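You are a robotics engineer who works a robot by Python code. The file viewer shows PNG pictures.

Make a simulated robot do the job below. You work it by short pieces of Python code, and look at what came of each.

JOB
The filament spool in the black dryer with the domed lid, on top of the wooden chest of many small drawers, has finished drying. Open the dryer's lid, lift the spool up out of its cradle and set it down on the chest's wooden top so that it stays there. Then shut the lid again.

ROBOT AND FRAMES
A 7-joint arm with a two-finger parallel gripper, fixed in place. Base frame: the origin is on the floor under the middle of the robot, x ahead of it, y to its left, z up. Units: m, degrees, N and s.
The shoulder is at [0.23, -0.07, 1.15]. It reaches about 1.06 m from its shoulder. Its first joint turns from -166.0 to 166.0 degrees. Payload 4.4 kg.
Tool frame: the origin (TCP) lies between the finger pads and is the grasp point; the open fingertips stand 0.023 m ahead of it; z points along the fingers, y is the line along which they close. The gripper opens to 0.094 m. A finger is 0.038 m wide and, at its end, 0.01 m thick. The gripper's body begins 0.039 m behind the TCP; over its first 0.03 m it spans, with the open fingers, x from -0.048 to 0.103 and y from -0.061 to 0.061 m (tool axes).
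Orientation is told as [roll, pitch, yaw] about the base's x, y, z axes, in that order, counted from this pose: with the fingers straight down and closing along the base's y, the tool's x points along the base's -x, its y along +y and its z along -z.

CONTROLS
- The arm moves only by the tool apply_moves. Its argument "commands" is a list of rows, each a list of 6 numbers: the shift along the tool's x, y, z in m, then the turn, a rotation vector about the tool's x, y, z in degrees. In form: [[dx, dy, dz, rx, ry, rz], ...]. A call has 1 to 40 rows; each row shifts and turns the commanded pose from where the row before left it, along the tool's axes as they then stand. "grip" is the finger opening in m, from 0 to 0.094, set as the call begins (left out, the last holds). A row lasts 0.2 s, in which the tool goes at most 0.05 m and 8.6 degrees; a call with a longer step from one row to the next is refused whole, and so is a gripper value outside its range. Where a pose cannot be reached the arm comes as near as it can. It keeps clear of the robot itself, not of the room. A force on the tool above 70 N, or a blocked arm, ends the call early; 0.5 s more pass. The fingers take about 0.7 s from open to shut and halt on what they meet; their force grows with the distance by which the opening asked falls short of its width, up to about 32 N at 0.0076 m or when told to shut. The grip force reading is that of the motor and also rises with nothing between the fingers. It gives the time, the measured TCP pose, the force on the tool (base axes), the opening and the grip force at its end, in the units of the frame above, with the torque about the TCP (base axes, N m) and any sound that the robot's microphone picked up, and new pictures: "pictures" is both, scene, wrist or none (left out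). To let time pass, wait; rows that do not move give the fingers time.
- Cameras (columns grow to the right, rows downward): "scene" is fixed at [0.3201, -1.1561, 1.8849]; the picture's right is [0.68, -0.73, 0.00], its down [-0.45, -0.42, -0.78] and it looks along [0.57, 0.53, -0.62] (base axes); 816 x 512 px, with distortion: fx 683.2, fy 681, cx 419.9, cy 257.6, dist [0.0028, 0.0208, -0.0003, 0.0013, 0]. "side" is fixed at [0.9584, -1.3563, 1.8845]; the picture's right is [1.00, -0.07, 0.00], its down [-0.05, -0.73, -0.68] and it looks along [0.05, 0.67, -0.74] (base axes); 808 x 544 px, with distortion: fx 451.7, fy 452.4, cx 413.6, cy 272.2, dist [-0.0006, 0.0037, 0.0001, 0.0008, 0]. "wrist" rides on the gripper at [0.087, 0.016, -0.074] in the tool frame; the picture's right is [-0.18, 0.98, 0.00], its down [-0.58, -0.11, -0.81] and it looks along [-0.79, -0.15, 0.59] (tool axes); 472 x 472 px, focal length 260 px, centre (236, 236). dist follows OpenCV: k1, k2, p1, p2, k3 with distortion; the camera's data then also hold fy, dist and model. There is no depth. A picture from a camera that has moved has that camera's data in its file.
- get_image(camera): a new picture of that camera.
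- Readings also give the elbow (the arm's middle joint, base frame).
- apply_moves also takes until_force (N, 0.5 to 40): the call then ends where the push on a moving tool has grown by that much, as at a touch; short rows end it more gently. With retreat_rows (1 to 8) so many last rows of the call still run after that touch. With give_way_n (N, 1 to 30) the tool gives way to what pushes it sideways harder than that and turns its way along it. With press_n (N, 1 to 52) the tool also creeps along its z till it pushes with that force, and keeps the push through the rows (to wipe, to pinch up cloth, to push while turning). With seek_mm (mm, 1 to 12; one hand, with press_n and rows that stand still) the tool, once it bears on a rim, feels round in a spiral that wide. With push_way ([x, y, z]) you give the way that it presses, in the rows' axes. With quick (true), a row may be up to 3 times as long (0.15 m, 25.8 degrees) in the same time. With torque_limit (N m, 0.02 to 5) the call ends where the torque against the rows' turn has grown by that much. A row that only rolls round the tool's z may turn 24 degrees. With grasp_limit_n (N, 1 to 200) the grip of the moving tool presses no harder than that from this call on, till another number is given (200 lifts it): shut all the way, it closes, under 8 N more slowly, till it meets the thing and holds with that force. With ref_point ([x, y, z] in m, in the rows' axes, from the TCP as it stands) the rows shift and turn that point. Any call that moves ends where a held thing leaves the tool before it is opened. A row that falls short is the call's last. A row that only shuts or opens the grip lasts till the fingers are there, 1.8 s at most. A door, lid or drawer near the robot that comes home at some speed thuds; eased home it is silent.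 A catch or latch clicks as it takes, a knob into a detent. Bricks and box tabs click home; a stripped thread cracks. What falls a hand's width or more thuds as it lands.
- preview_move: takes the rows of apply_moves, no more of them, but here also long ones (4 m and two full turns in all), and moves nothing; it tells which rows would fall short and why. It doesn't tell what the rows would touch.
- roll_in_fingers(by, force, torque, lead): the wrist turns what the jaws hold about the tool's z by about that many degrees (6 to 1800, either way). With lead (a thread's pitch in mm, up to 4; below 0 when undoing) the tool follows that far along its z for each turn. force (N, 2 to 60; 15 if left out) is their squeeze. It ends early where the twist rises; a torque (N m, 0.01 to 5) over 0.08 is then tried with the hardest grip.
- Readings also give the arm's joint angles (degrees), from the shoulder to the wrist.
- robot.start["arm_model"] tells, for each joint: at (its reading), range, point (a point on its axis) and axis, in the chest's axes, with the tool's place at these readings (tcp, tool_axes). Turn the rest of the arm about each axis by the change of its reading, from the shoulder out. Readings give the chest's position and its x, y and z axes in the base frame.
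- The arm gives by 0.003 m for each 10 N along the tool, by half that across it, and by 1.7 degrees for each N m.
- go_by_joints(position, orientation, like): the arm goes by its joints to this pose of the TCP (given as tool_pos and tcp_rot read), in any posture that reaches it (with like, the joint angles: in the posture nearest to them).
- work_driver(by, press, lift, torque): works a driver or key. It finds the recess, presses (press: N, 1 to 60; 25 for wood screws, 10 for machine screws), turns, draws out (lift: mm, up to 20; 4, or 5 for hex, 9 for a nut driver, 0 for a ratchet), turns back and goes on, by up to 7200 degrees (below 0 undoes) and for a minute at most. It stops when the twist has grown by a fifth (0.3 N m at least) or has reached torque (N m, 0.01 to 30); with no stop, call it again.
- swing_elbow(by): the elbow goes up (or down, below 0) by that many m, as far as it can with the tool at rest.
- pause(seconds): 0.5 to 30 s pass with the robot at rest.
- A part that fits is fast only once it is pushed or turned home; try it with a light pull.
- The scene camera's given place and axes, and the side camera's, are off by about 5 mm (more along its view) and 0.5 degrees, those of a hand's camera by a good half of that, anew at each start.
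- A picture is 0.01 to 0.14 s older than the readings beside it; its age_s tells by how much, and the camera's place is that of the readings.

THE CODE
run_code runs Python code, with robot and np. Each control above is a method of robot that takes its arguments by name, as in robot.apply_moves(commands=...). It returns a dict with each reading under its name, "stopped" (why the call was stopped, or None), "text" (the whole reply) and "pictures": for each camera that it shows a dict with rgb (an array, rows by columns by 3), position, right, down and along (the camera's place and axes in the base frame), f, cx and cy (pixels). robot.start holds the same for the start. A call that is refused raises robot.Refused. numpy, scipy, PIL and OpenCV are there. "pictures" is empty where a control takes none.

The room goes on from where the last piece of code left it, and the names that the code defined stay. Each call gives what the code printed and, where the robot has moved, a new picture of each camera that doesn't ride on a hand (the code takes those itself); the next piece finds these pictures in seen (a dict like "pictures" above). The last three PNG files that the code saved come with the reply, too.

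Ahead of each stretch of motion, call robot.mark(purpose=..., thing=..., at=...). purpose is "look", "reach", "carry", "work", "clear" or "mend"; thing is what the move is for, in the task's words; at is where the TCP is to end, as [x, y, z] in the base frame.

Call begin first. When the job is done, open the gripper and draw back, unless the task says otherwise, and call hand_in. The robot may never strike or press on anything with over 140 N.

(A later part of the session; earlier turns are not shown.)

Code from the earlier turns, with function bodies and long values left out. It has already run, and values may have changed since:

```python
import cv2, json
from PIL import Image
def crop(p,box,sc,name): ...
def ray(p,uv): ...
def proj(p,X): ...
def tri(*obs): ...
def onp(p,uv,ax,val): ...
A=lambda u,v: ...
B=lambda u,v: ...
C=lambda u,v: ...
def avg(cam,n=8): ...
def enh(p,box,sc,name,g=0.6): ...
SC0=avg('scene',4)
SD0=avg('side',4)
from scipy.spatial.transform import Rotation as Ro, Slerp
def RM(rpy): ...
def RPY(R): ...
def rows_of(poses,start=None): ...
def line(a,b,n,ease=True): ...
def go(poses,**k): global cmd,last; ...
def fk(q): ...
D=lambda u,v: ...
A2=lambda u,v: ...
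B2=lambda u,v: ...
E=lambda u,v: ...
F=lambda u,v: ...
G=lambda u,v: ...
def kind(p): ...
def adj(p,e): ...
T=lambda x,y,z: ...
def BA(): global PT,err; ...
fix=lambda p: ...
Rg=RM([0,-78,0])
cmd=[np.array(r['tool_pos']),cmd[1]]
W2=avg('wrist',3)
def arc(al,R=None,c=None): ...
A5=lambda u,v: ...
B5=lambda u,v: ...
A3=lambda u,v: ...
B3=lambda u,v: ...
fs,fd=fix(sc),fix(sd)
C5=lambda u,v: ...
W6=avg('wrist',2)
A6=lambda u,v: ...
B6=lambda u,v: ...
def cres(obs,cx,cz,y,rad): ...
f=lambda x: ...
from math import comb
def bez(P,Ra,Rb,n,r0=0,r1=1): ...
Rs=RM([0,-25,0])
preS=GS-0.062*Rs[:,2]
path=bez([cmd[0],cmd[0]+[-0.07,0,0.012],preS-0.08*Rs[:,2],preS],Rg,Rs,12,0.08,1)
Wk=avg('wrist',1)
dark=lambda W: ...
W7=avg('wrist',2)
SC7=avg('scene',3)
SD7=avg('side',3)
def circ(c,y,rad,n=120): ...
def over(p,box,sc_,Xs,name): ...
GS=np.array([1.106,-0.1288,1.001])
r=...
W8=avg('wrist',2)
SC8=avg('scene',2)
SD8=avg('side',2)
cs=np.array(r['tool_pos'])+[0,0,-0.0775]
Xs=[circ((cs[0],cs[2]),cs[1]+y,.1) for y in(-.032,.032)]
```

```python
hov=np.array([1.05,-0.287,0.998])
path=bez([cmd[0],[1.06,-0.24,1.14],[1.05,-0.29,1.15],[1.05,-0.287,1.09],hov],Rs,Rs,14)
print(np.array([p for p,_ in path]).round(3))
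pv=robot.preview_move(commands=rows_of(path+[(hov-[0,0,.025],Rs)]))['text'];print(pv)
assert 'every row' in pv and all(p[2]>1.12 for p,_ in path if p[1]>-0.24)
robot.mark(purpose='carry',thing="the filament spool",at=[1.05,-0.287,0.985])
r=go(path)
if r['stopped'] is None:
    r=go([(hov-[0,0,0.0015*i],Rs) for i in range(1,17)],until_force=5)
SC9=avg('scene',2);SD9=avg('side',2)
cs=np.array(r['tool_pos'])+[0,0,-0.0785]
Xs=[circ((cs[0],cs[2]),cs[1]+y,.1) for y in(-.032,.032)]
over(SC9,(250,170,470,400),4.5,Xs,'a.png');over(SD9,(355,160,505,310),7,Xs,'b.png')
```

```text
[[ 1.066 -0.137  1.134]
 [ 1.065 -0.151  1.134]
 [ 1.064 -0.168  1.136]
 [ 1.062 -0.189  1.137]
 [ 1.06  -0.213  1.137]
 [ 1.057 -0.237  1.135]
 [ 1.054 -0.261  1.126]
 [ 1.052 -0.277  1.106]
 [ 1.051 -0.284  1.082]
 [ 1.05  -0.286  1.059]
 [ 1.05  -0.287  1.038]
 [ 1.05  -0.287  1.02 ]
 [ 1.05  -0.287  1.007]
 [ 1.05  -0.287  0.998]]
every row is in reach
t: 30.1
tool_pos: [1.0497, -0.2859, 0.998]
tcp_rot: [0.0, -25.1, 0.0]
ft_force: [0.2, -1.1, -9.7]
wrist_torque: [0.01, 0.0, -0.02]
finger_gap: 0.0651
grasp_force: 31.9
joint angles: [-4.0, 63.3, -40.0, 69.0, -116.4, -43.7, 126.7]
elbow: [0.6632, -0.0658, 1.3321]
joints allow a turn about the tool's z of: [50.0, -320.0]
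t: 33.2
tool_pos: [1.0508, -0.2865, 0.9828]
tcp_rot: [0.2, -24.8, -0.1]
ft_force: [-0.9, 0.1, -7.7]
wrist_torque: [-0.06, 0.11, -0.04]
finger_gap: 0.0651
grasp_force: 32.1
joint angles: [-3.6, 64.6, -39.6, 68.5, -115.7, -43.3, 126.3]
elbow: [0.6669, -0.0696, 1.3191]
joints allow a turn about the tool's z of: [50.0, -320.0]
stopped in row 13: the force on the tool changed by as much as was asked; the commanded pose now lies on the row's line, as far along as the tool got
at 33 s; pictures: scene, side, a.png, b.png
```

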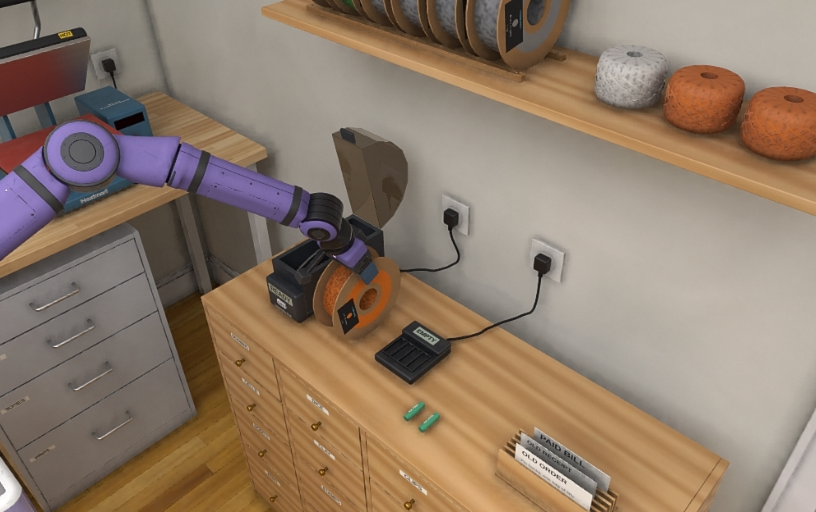

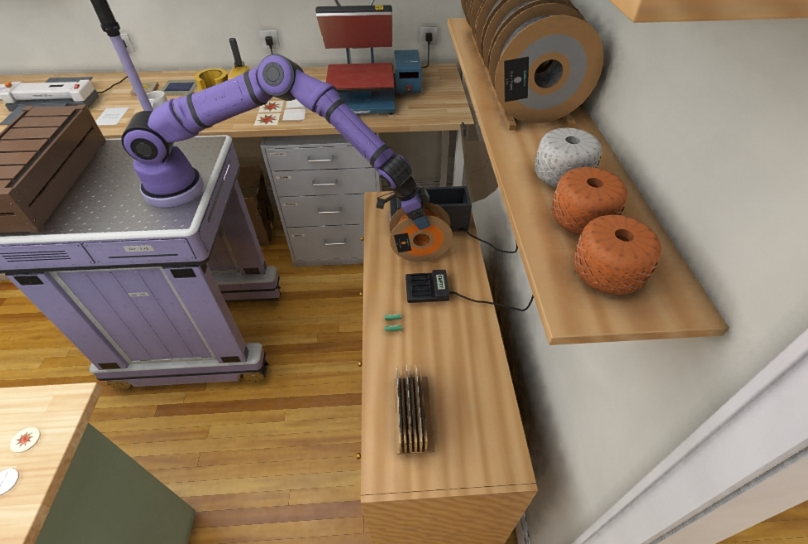

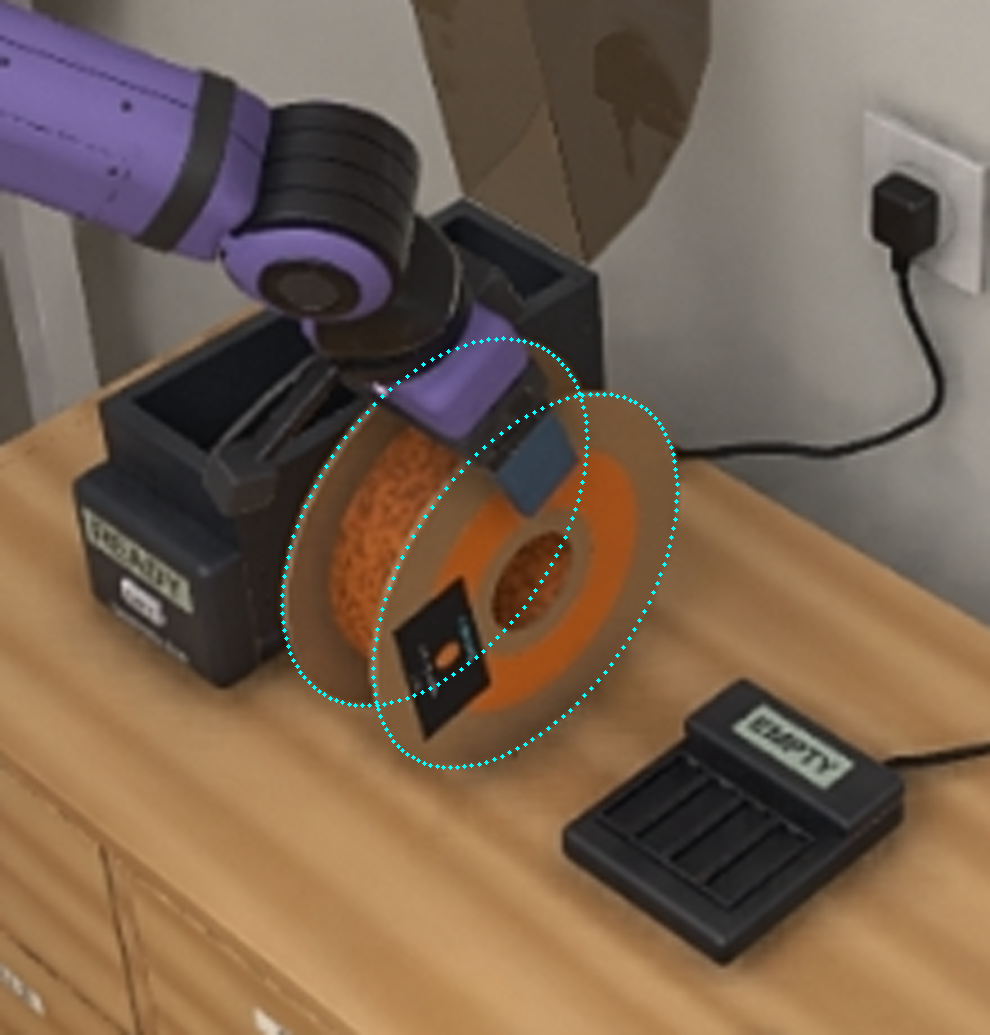

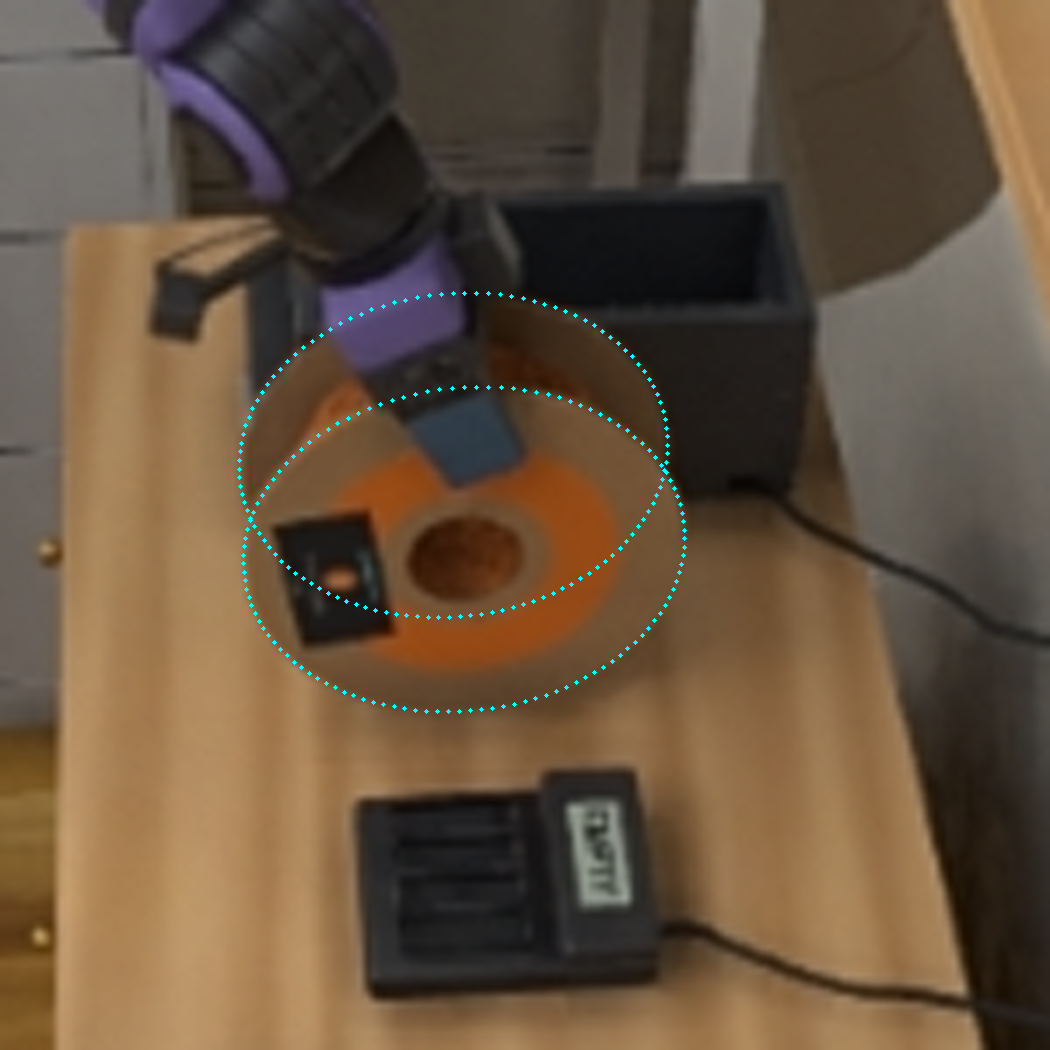

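```python
cmd=[np.array([1.05,-0.287,0.9828]),Rs]
tgt=(cmd[0]+[-0.0004,0,-0.0027],Rs)
r=go(line(cmd,tgt,2)+[tgt]*3)
```

```text
t: 34.4
tool_pos: [1.0503, -0.2863, 0.9828]
tcp_rot: [0.1, -25.1, -0.1]
ft_force: [2.1, 0.1, -2.3]
mean force: [0.74, -0.75, -2.84]
wrist_torque: [-0.01, -0.11, -0.04]
finger_gap: 0.0651
grasp_force: 32.0
joint angles: [-3.6, 64.4, -39.4, 68.8, -115.3, -42.9, 125.9]
elbow: [0.6636, -0.0696, 1.3216]
joints allow a turn about the tool's z of: [50.0, -320.0]
at 34 s; pictures: scene, side
```

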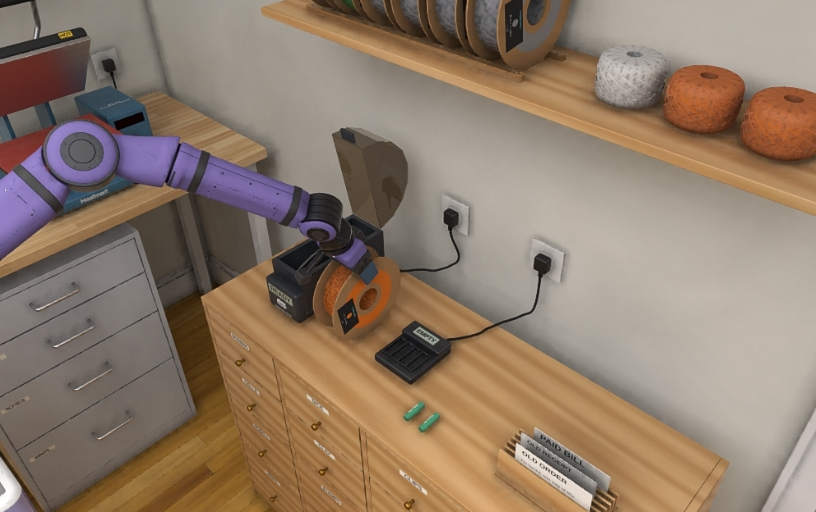

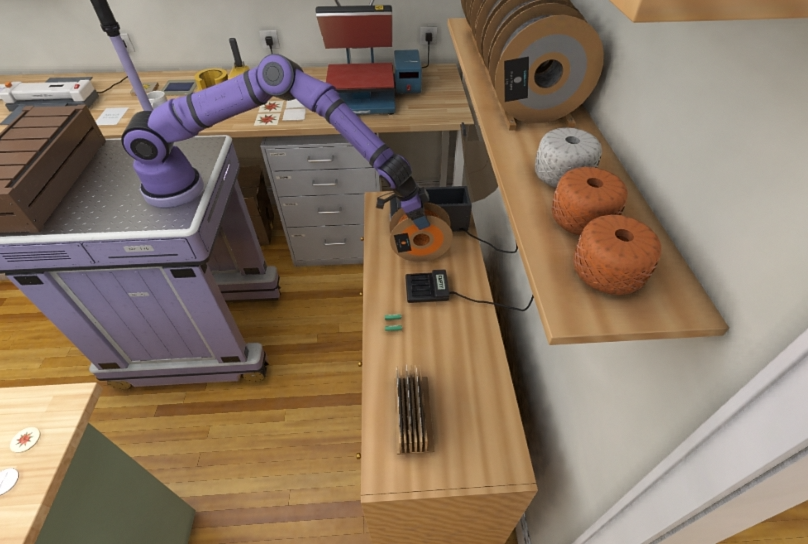

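```python
SDr=avg('side',3);SCr=avg('scene',3);Wr=avg('wrist',1)
def shift(ref,cur,box,m=8):
    g=lambda p,b:cv2.resize(cv2.cvtColor(p['rgb'][b[1]:b[3],b[0]:b[2]],cv2.COLOR_RGB2GRAY),None,fx=8,fy=8,interpolation=cv2.INTER_CUBIC)
    t=g(ref,box);i=g(cur,(box[0]-m,box[1]-m,box[2]+m,box[3]+m))
    res=cv2.matchTemplate(i,t,cv2.TM_CCOEFF_NORMED);_,mx,_,loc=cv2.minMaxLoc(res)
    return np.array(loc)/8-m,round(mx,3)
SB=(393,232,445,257);CB=(334,296,378,338)
robot.mark(purpose='clear',thing="the filament spool",at=[1.03,-0.287,1.05])
r=go([tuple(cmd)],grip=0.088,pictures='both')
d1=shift(SCr,r['pictures']['scene'],CB);print(d1)
r=robot.pause(seconds=1.0)
c2=robot.get_image(camera='scene')['pictures']['scene'];d2=shift(SCr,c2,CB);print(r['t'],d2)
if np.linalg.norm(d2[0]-d1[0])>2.5:
    robot.mark(purpose='mend',thing="the filament spool",at=[float(x) for x in cmd[0]])
    r=go([tuple(cmd)],grip=0.0)
W10=avg('wrist',1)
crop(np.hstack([Wr['rgb'],W10['rgb']]),(0,0,944,472),1.5,'c.png')
```

```text
t: 35.8
tool_pos: [1.0507, -0.2862, 0.9829]
tcp_rot: [0.2, -24.8, -0.1]
ft_force: [0.0, 0.6, 0.3]
mean force: [0.0, 0.32, -1.66]
wrist_torque: [0.0, -0.03, 0.01]
finger_gap: 0.0879
grasp_force: 0.1
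joint angles: [-3.6, 64.5, -39.6, 68.7, -115.5, -43.2, 126.1]
elbow: [0.6636, -0.0696, 1.3216]
joints allow a turn about the tool's z of: [50.0, -320.0]
(array([0., 0.]), 0.998)
36.8 (array([0., 0.]), 0.998)
at 37 s; pictures: scene, side, c.png
```

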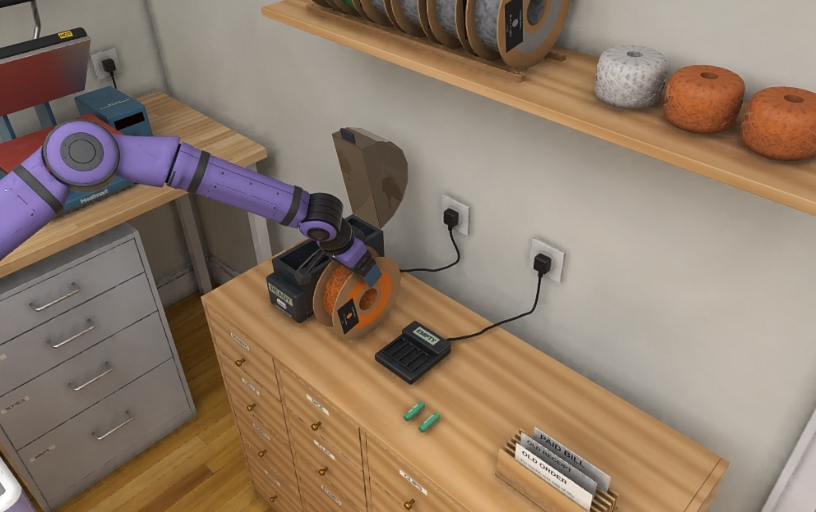

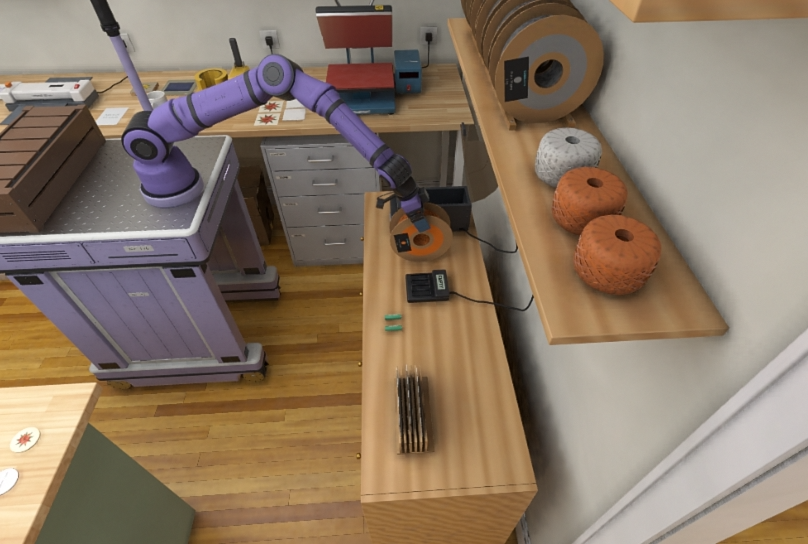

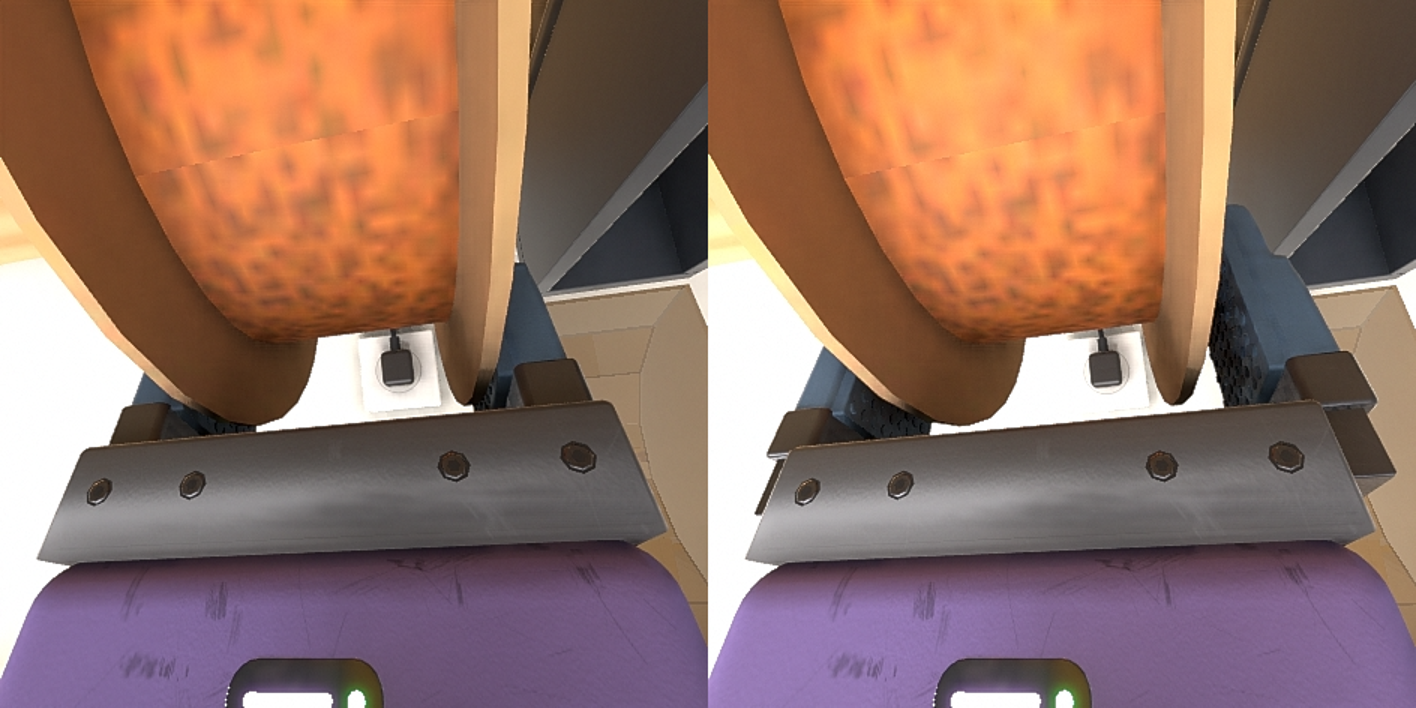

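```python
TB=np.array([1.178,-0.131,1.190]); preT=TB+[-0.045,0,0.004]
c0=cmd[0]
path=bez([c0,c0+[-.02,0,.06],c0+[-.03,0,.11],c0+[-.03,0,.17],[1.04,-0.131,1.2],preT],Rs,Rg,17,0.2,0.95)
for p,R in path: print(p.round(3),RPY(R).round(0),(p+R@[0.103,0.016,-0.06]).round(3))
pv=robot.preview_move(commands=rows_of(path+[(TB,Rg)]))['text'];print(pv)
assert 'every row' in pv and all(abs(p[1]+0.287)<0.004 for p,_ in path if p[2]<1.04)
robot.mark(purpose='reach',thing="the dryer's lid tab",at=[float(x) for x in TB])
r=go(path)
c2=robot.get_image(camera='scene')['pictures']['scene'];print('spool',shift(SCr,c2,CB),'lid',shift(SCr,c2,(375,140,412,200)))
if r['stopped'] is None:
    r=go(line(cmd,(TB,Rg),5),grip=0.058)
W11=avg('wrist',2)
crop(np.vstack([W6['rgb'][120:250,80:380],W11['rgb'][120:250,80:380]]),(0,0,300,260),4,'c.png')
```

```text
[ 1.047 -0.287  0.988] [  0. -25.   0.] [ 0.928 -0.271  0.999]
[ 1.043 -0.287  1.001] [  0. -25.   0.] [ 0.924 -0.271  1.011]
[ 1.039 -0.287  1.017] [  0. -25.   0.] [ 0.92  -0.271  1.028]
[ 1.034 -0.286  1.036] [  0. -25.   0.] [ 0.915 -0.27   1.047]
[ 1.03  -0.283  1.058] [  0. -27.   0.] [ 0.911 -0.267  1.064]
[ 1.028 -0.277  1.082] [  0. -32.   0.] [ 0.908 -0.261  1.077]
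[ 1.028 -0.266  1.106] [  0. -38.   0.] [ 0.909 -0.25   1.09 ]
[ 1.03  -0.25   1.127] [  0. -43.   0.] [ 0.914 -0.234  1.1  ]
[ 1.036 -0.231  1.146] [  0. -49.   0.] [ 0.923 -0.215  1.107]
[ 1.044 -0.21   1.161] [  0. -55.   0.] [ 0.935 -0.194  1.112]
[ 1.054 -0.189  1.173] [  0. -60.   0.] [ 0.951 -0.173  1.114]
[ 1.067 -0.17   1.182] [  0. -65.   0.] [ 0.969 -0.154  1.114]
[ 1.081 -0.153  1.189] [  0. -70.   0.] [ 0.989 -0.137  1.113]
[ 1.097 -0.141  1.193] [  0. -74.   0.] [ 1.01  -0.125  1.11 ]
[ 1.112 -0.134  1.194] [  0. -77.   0.] [ 1.031 -0.118  1.107]
[ 1.125 -0.132  1.194] [  0. -78.   0.] [ 1.044 -0.116  1.106]
[ 1.133 -0.131  1.194] [  0. -78.   0.] [ 1.053 -0.115  1.106]
every row is in reach
t: 40.7
tool_pos: [1.132, -0.1311, 1.194]
tcp_rot: [0.7, -78.0, -0.7]
ft_force: [1.0, -0.1, -0.7]
wrist_torque: [-0.02, 0.0, -0.01]
finger_gap: 0.0879
grasp_force: 0.1
joint angles: [-17.1, 52.5, -37.9, 78.7, -26.2, -30.6, 50.7]
elbow: [0.6108, 0.0216, 1.4061]
joints allow a turn about the tool's z of: [330.0, -320.0]
spool (array([0., 0.]), 0.998) lid (array([0., 0.]), 0.999)
t: 42.2
tool_pos: [1.1781, -0.1296, 1.189]
tcp_rot: [0.7, -77.9, -0.7]
ft_force: [-0.2, -0.2, 0.3]
wrist_torque: [0.02, -0.02, 0.03]
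finger_gap: 0.0577
grasp_force: 0.1
joint angles: [-13.4, 57.4, -35.5, 67.3, -30.2, -25.3, 55.6]
elbow: [0.6368, 0.0009, 1.3737]
joints allow a turn about the tool's z of: [330.0, -320.0]
at 42 s; pictures: scene, side, c.png
```

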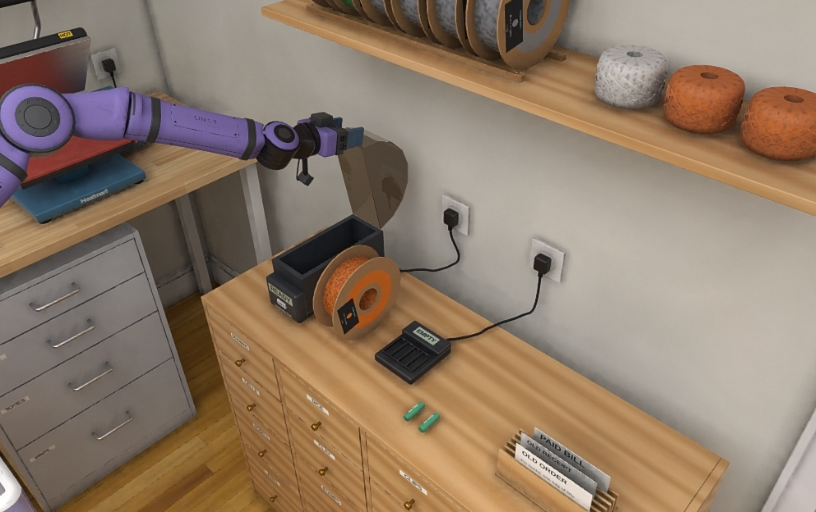

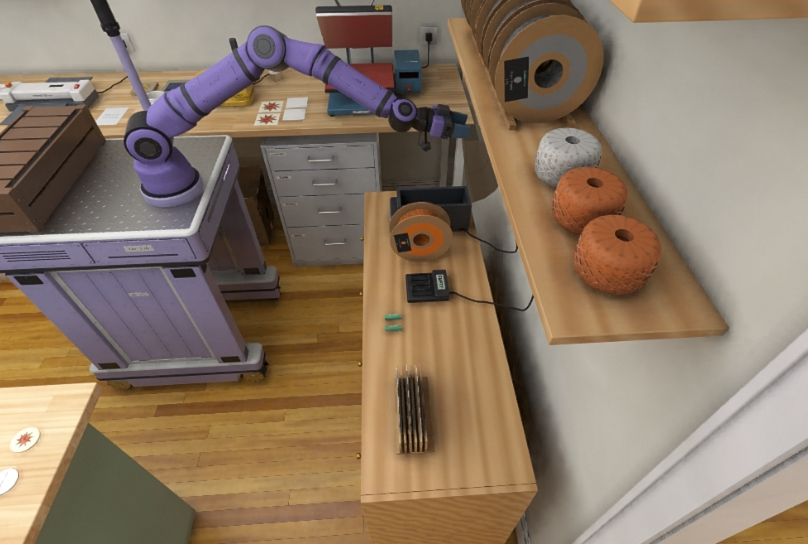

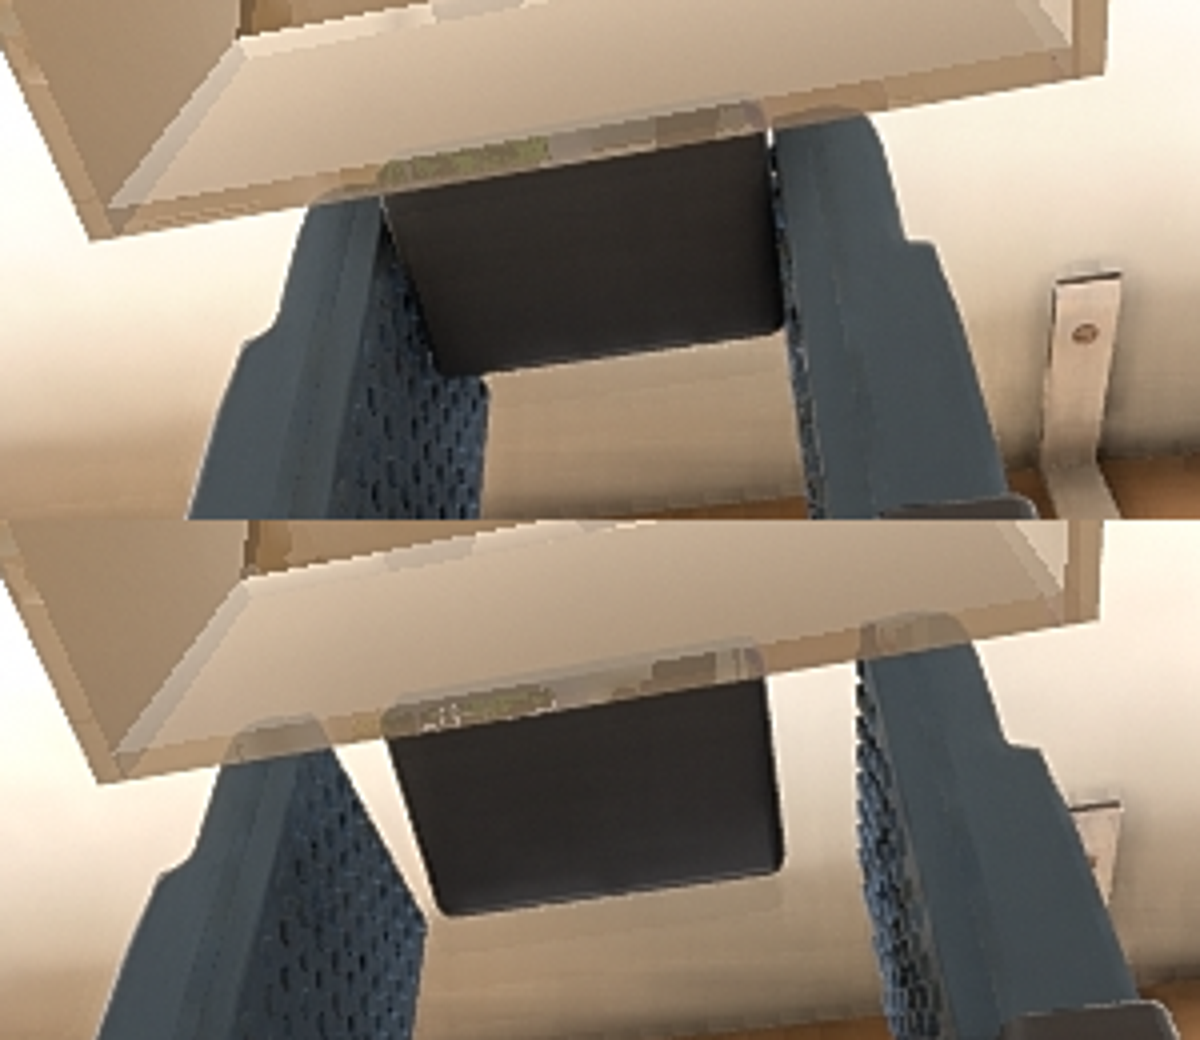

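```python
def arc2(al,dx=0.046):
    p,R=arc(al);p=p+[dx,0,0];p[1]=-0.1298-0.0012*al/80;return p,R
st=arc2(79.6);print(st[0])
robot.mark(purpose='work',thing="the dryer's lid",at=[float(x) for x in arc2(6)[0]])
r=go([st]*5,grip=0.0,grasp_limit_n=11)
if 0.036<r['finger_gap']<0.043 and np.linalg.norm(r['ft_force'])<6:
    u=np.arange(1,21)/20;u=0.3*u+0.7*(3*u**2-2*u**3)
    r=go([arc2(79.6-73.6*v) for v in u])
W12=avg('wrist',2);SC12=avg('scene',3);SD12=avg('side',3)
print('spool',shift(SCr,SC12,CB))
enh(SC12,(220,170,420,350),5,'a.png'); enh(SD12,(350,140,490,270),7,'b.png'); crop(W12,(0,0,472,472),2,'c.png')
```

```text
[ 1.17755417 -0.130994    1.19171787]
t: 44.1
tool_pos: [1.1792, -0.1295, 1.1918]
tcp_rot: [0.1, -77.9, -0.2]
ft_force: [0.4, -1.6, 0.1]
mean force: [0.1, -0.2, -0.05]
wrist_torque: [0.03, 0.0, 0.01]
finger_gap: 0.0396
grasp_force: 9.1
joint angles: [-13.4, 57.2, -35.4, 67.3, -30.1, -25.1, 55.3]
elbow: [0.6354, 0.0026, 1.3733]
joints allow a turn about the tool's z of: [330.0, -320.0]
t: 48.5
tool_pos: [0.9622, -0.1277, 0.9715]
tcp_rot: [-0.3, -78.5, -0.3]
ft_force: [-3.2, -1.4, 0.8]
wrist_torque: [-0.01, -0.09, -0.08]
finger_gap: 0.0396
grasp_force: 10.3
joint angles: [-24.6, 63.4, -39.6, 109.4, -3.0, -64.4, 36.2]
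elbow: [0.6333, 0.0833, 1.3317]
joints allow a turn about the tool's z of: [290.0, -280.0]
spool (array([0., 0.]), 0.998)
at 49 s; pictures: scene, side, a.png, b.png, c.png
```

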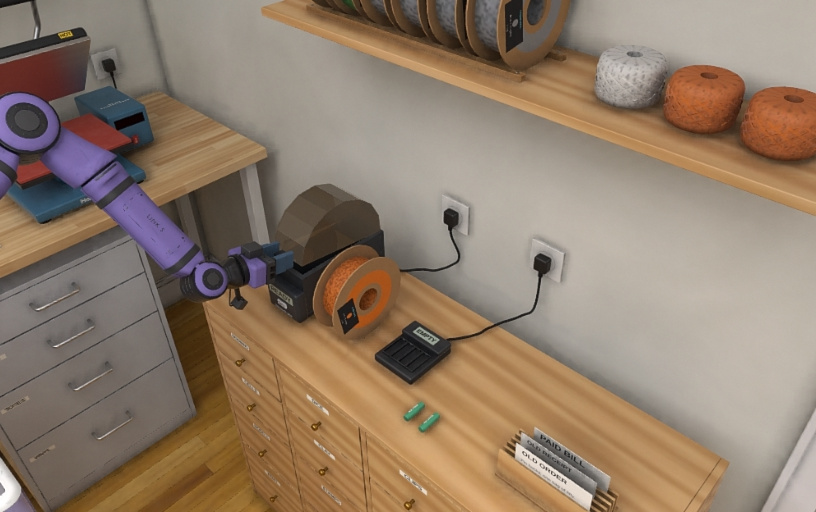

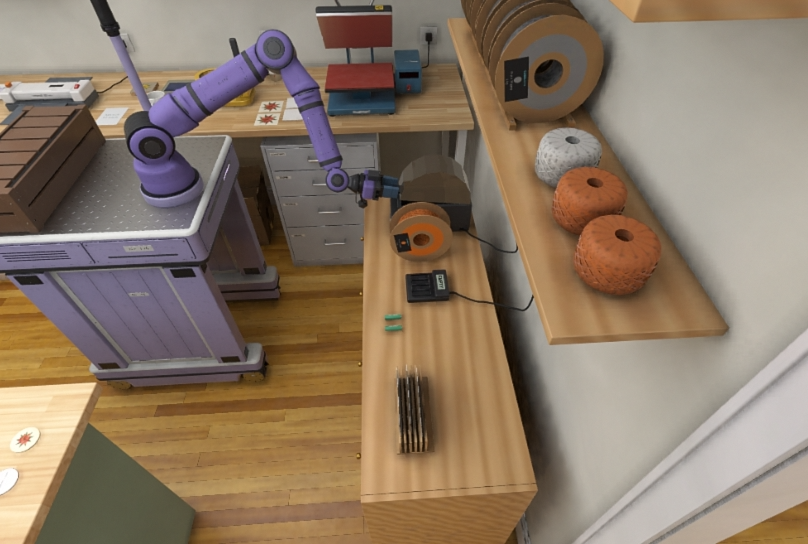

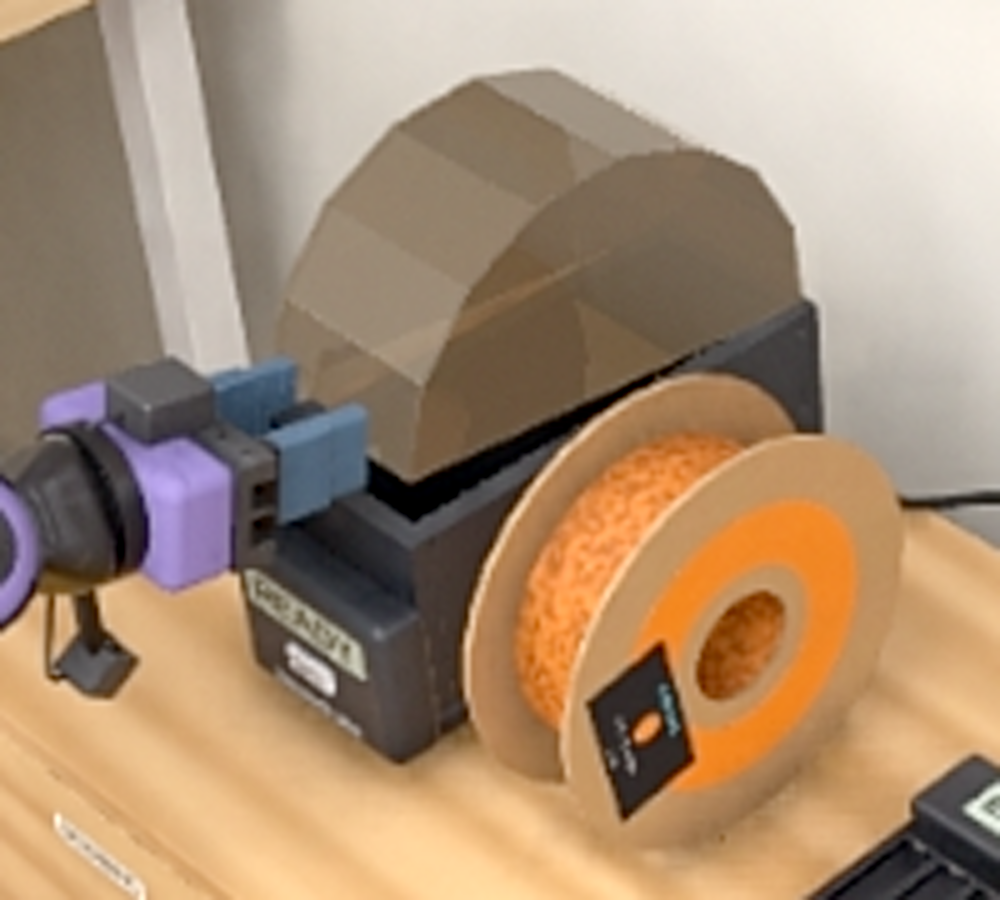

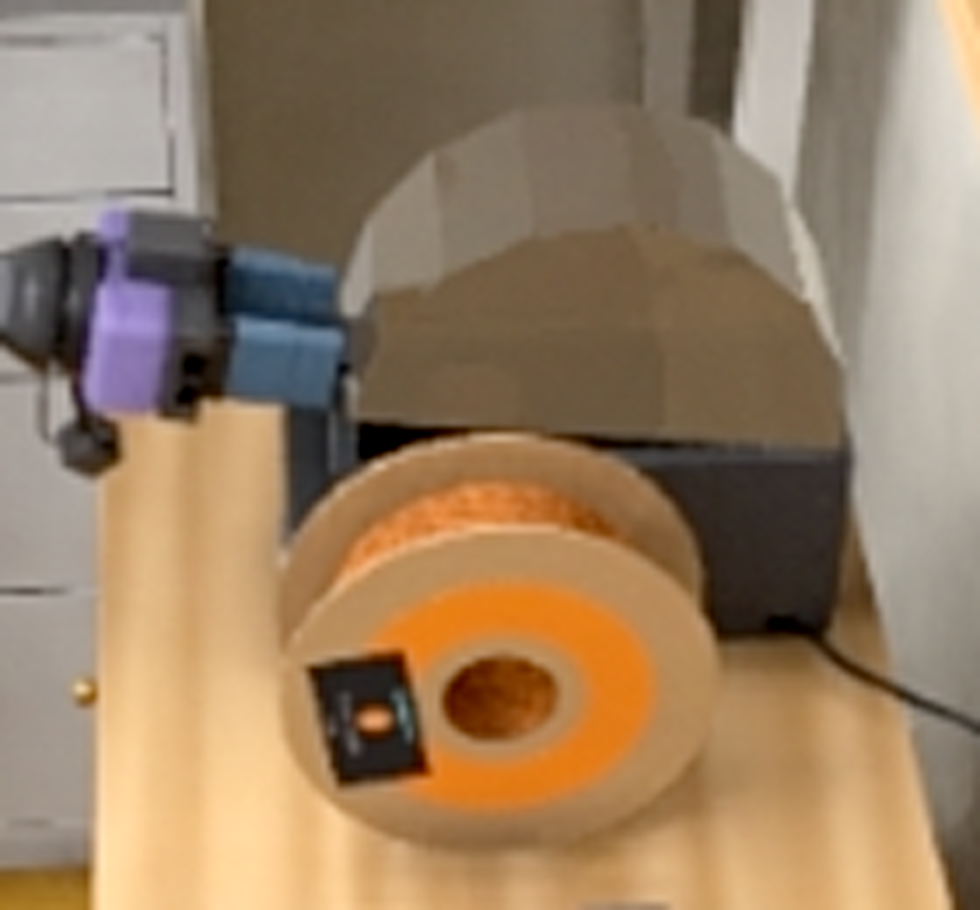

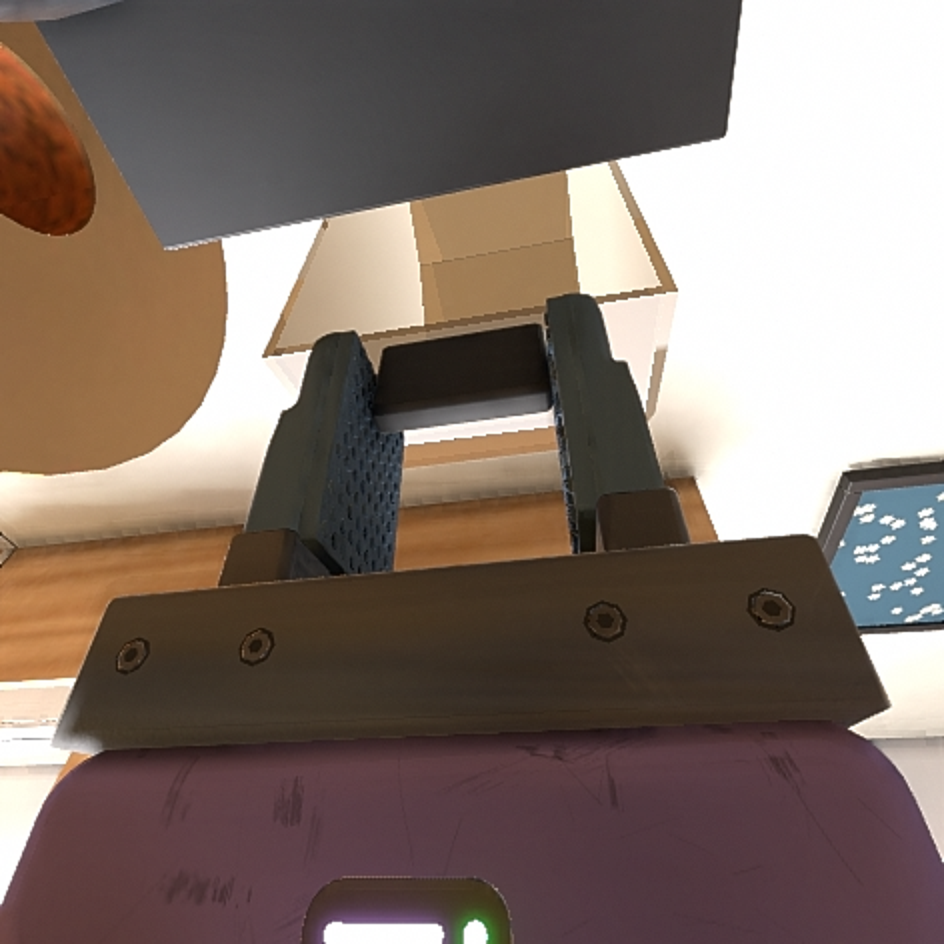

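```python
tgt=arc2(6,-0.003);tgt[0][1]=-0.1325
robot.mark(purpose='mend',thing="the dryer",at=[float(x) for x in tgt[0]])
r=go([tuple(cmd)]+line(cmd,tgt,11),grip=0.0,grasp_limit_n=20,until_force=24)
W13=avg('wrist',2);SC13=avg('scene',3);SD13=avg('side',3)
print('spool',shift(SCr,SC13,CB),'dryer vs start',shift(SC0,SC13,(252,303,290,336)),shift(SD0,SD13,(374,216,388,238)))
enh(SC13,(220,170,420,350),5,'a.png'); enh(SD13,(350,140,490,270),7,'b.png'); crop(W13,(0,0,472,472),2,'c.png')
```

```text
t: 51.4
tool_pos: [0.9167, -0.1316, 0.9715]
tcp_rot: [0.1, -78.1, -0.3]
ft_force: [2.7, -1.1, 0.7]
wrist_torque: [0.05, -0.14, 0.25]
finger_gap: 0.0397
grasp_force: 18.6
joint angles: [-25.6, 61.7, -39.8, 116.9, -3.5, -69.8, 35.6]
elbow: [0.6275, 0.0896, 1.3432]
joints allow a turn about the tool's z of: [280.0, -280.0]
spool (array([0., 0.]), 0.998) dryer vs start (array([0.75, 0.  ]), 0.98) (array([0.25, 0.  ]), 0.987)
at 51 s; pictures: scene, side, a.png, b.png, c.png
```

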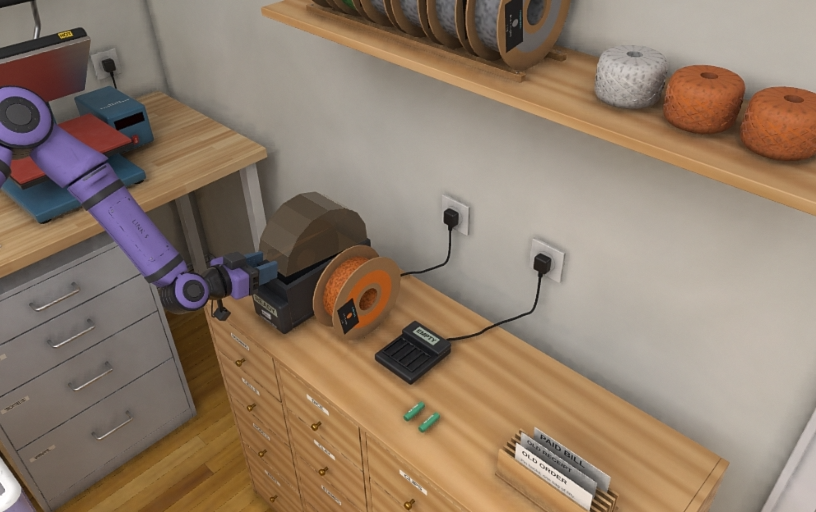

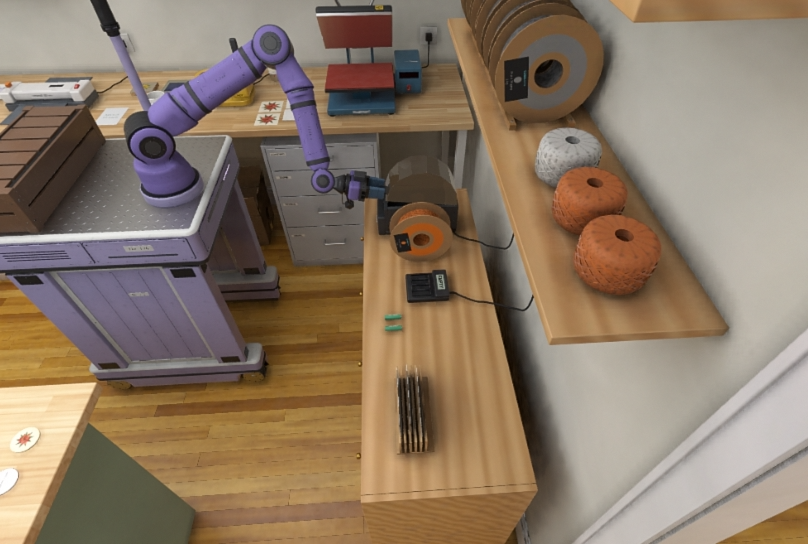

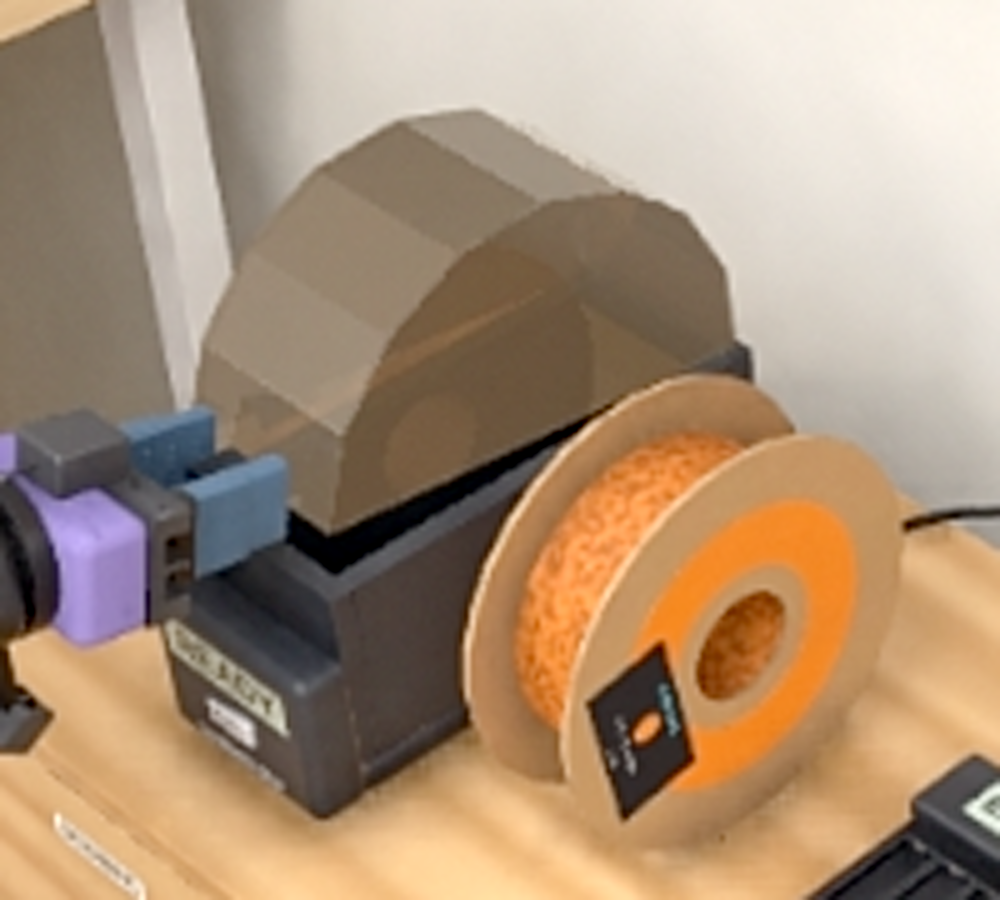

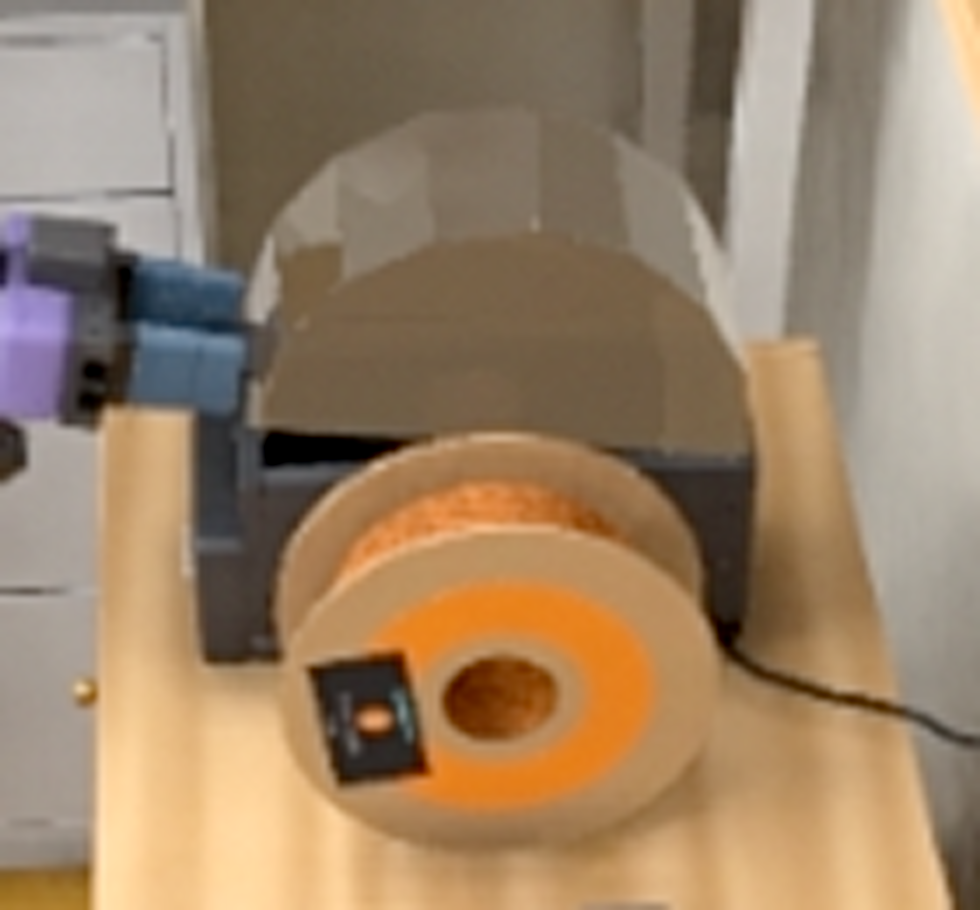

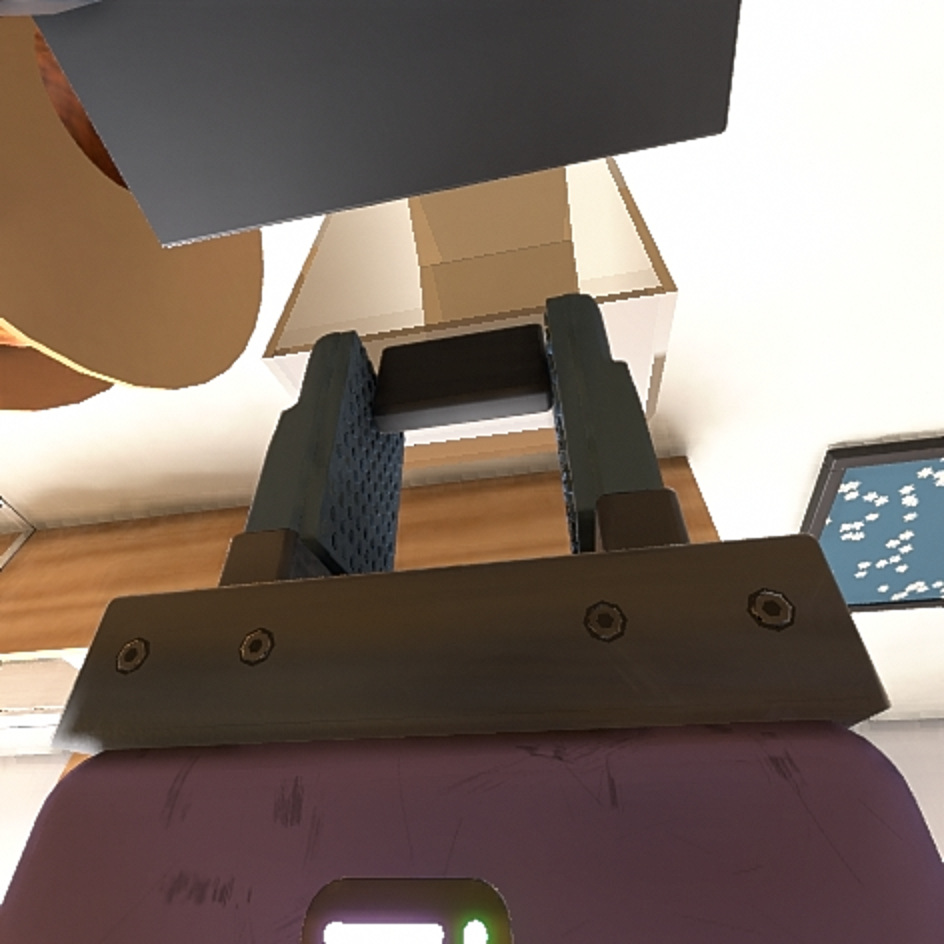

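```python
def arc3(al):
    p,R=arc2(al,-0.0015);p[1]=-0.1325;return p,R
robot.mark(purpose='work',thing="the dryer's lid",at=[float(x) for x in arc3(0)[0]])
r=go([arc3(a) for a in [5.2,4.2,3.2,2.2,1.4,0.8,0.3,-0.1,-0.5,-0.9,-1.3,-1.7]],until_force=7)
W14=avg('wrist',2);SC14=avg('scene',3)
print('lid top vs start',shift(SC0,SC14,(290,192,350,215)))
crop(np.vstack([W2['rgb'][110:250,80:380],W14['rgb'][110:250,80:380]]),(0,0,300,280),4,'c.png');enh(SC14,(220,170,420,350),5,'a.png')
```

```text
t: 54.5
tool_pos: [0.9138, -0.1305, 0.94]
tcp_rot: [0.0, -78.4, -0.3]
ft_force: [-0.5, -3.4, 1.5]
wrist_torque: [0.02, -0.05, 0.06]
finger_gap: 0.0398
grasp_force: 19.4
joint angles: [-25.0, 65.3, -38.5, 115.7, -0.9, -71.9, 35.3]
elbow: [0.6375, 0.0911, 1.3156]
joints allow a turn about the tool's z of: [280.0, -270.0]
stopped in row 12: the force on the tool changed by as much as was asked; the commanded pose now lies on the row's line, as far along as the tool got
lid top vs start (array([0.75, 0.  ]), 0.998)
at 54 s; pictures: scene, side, c.png, a.png
```

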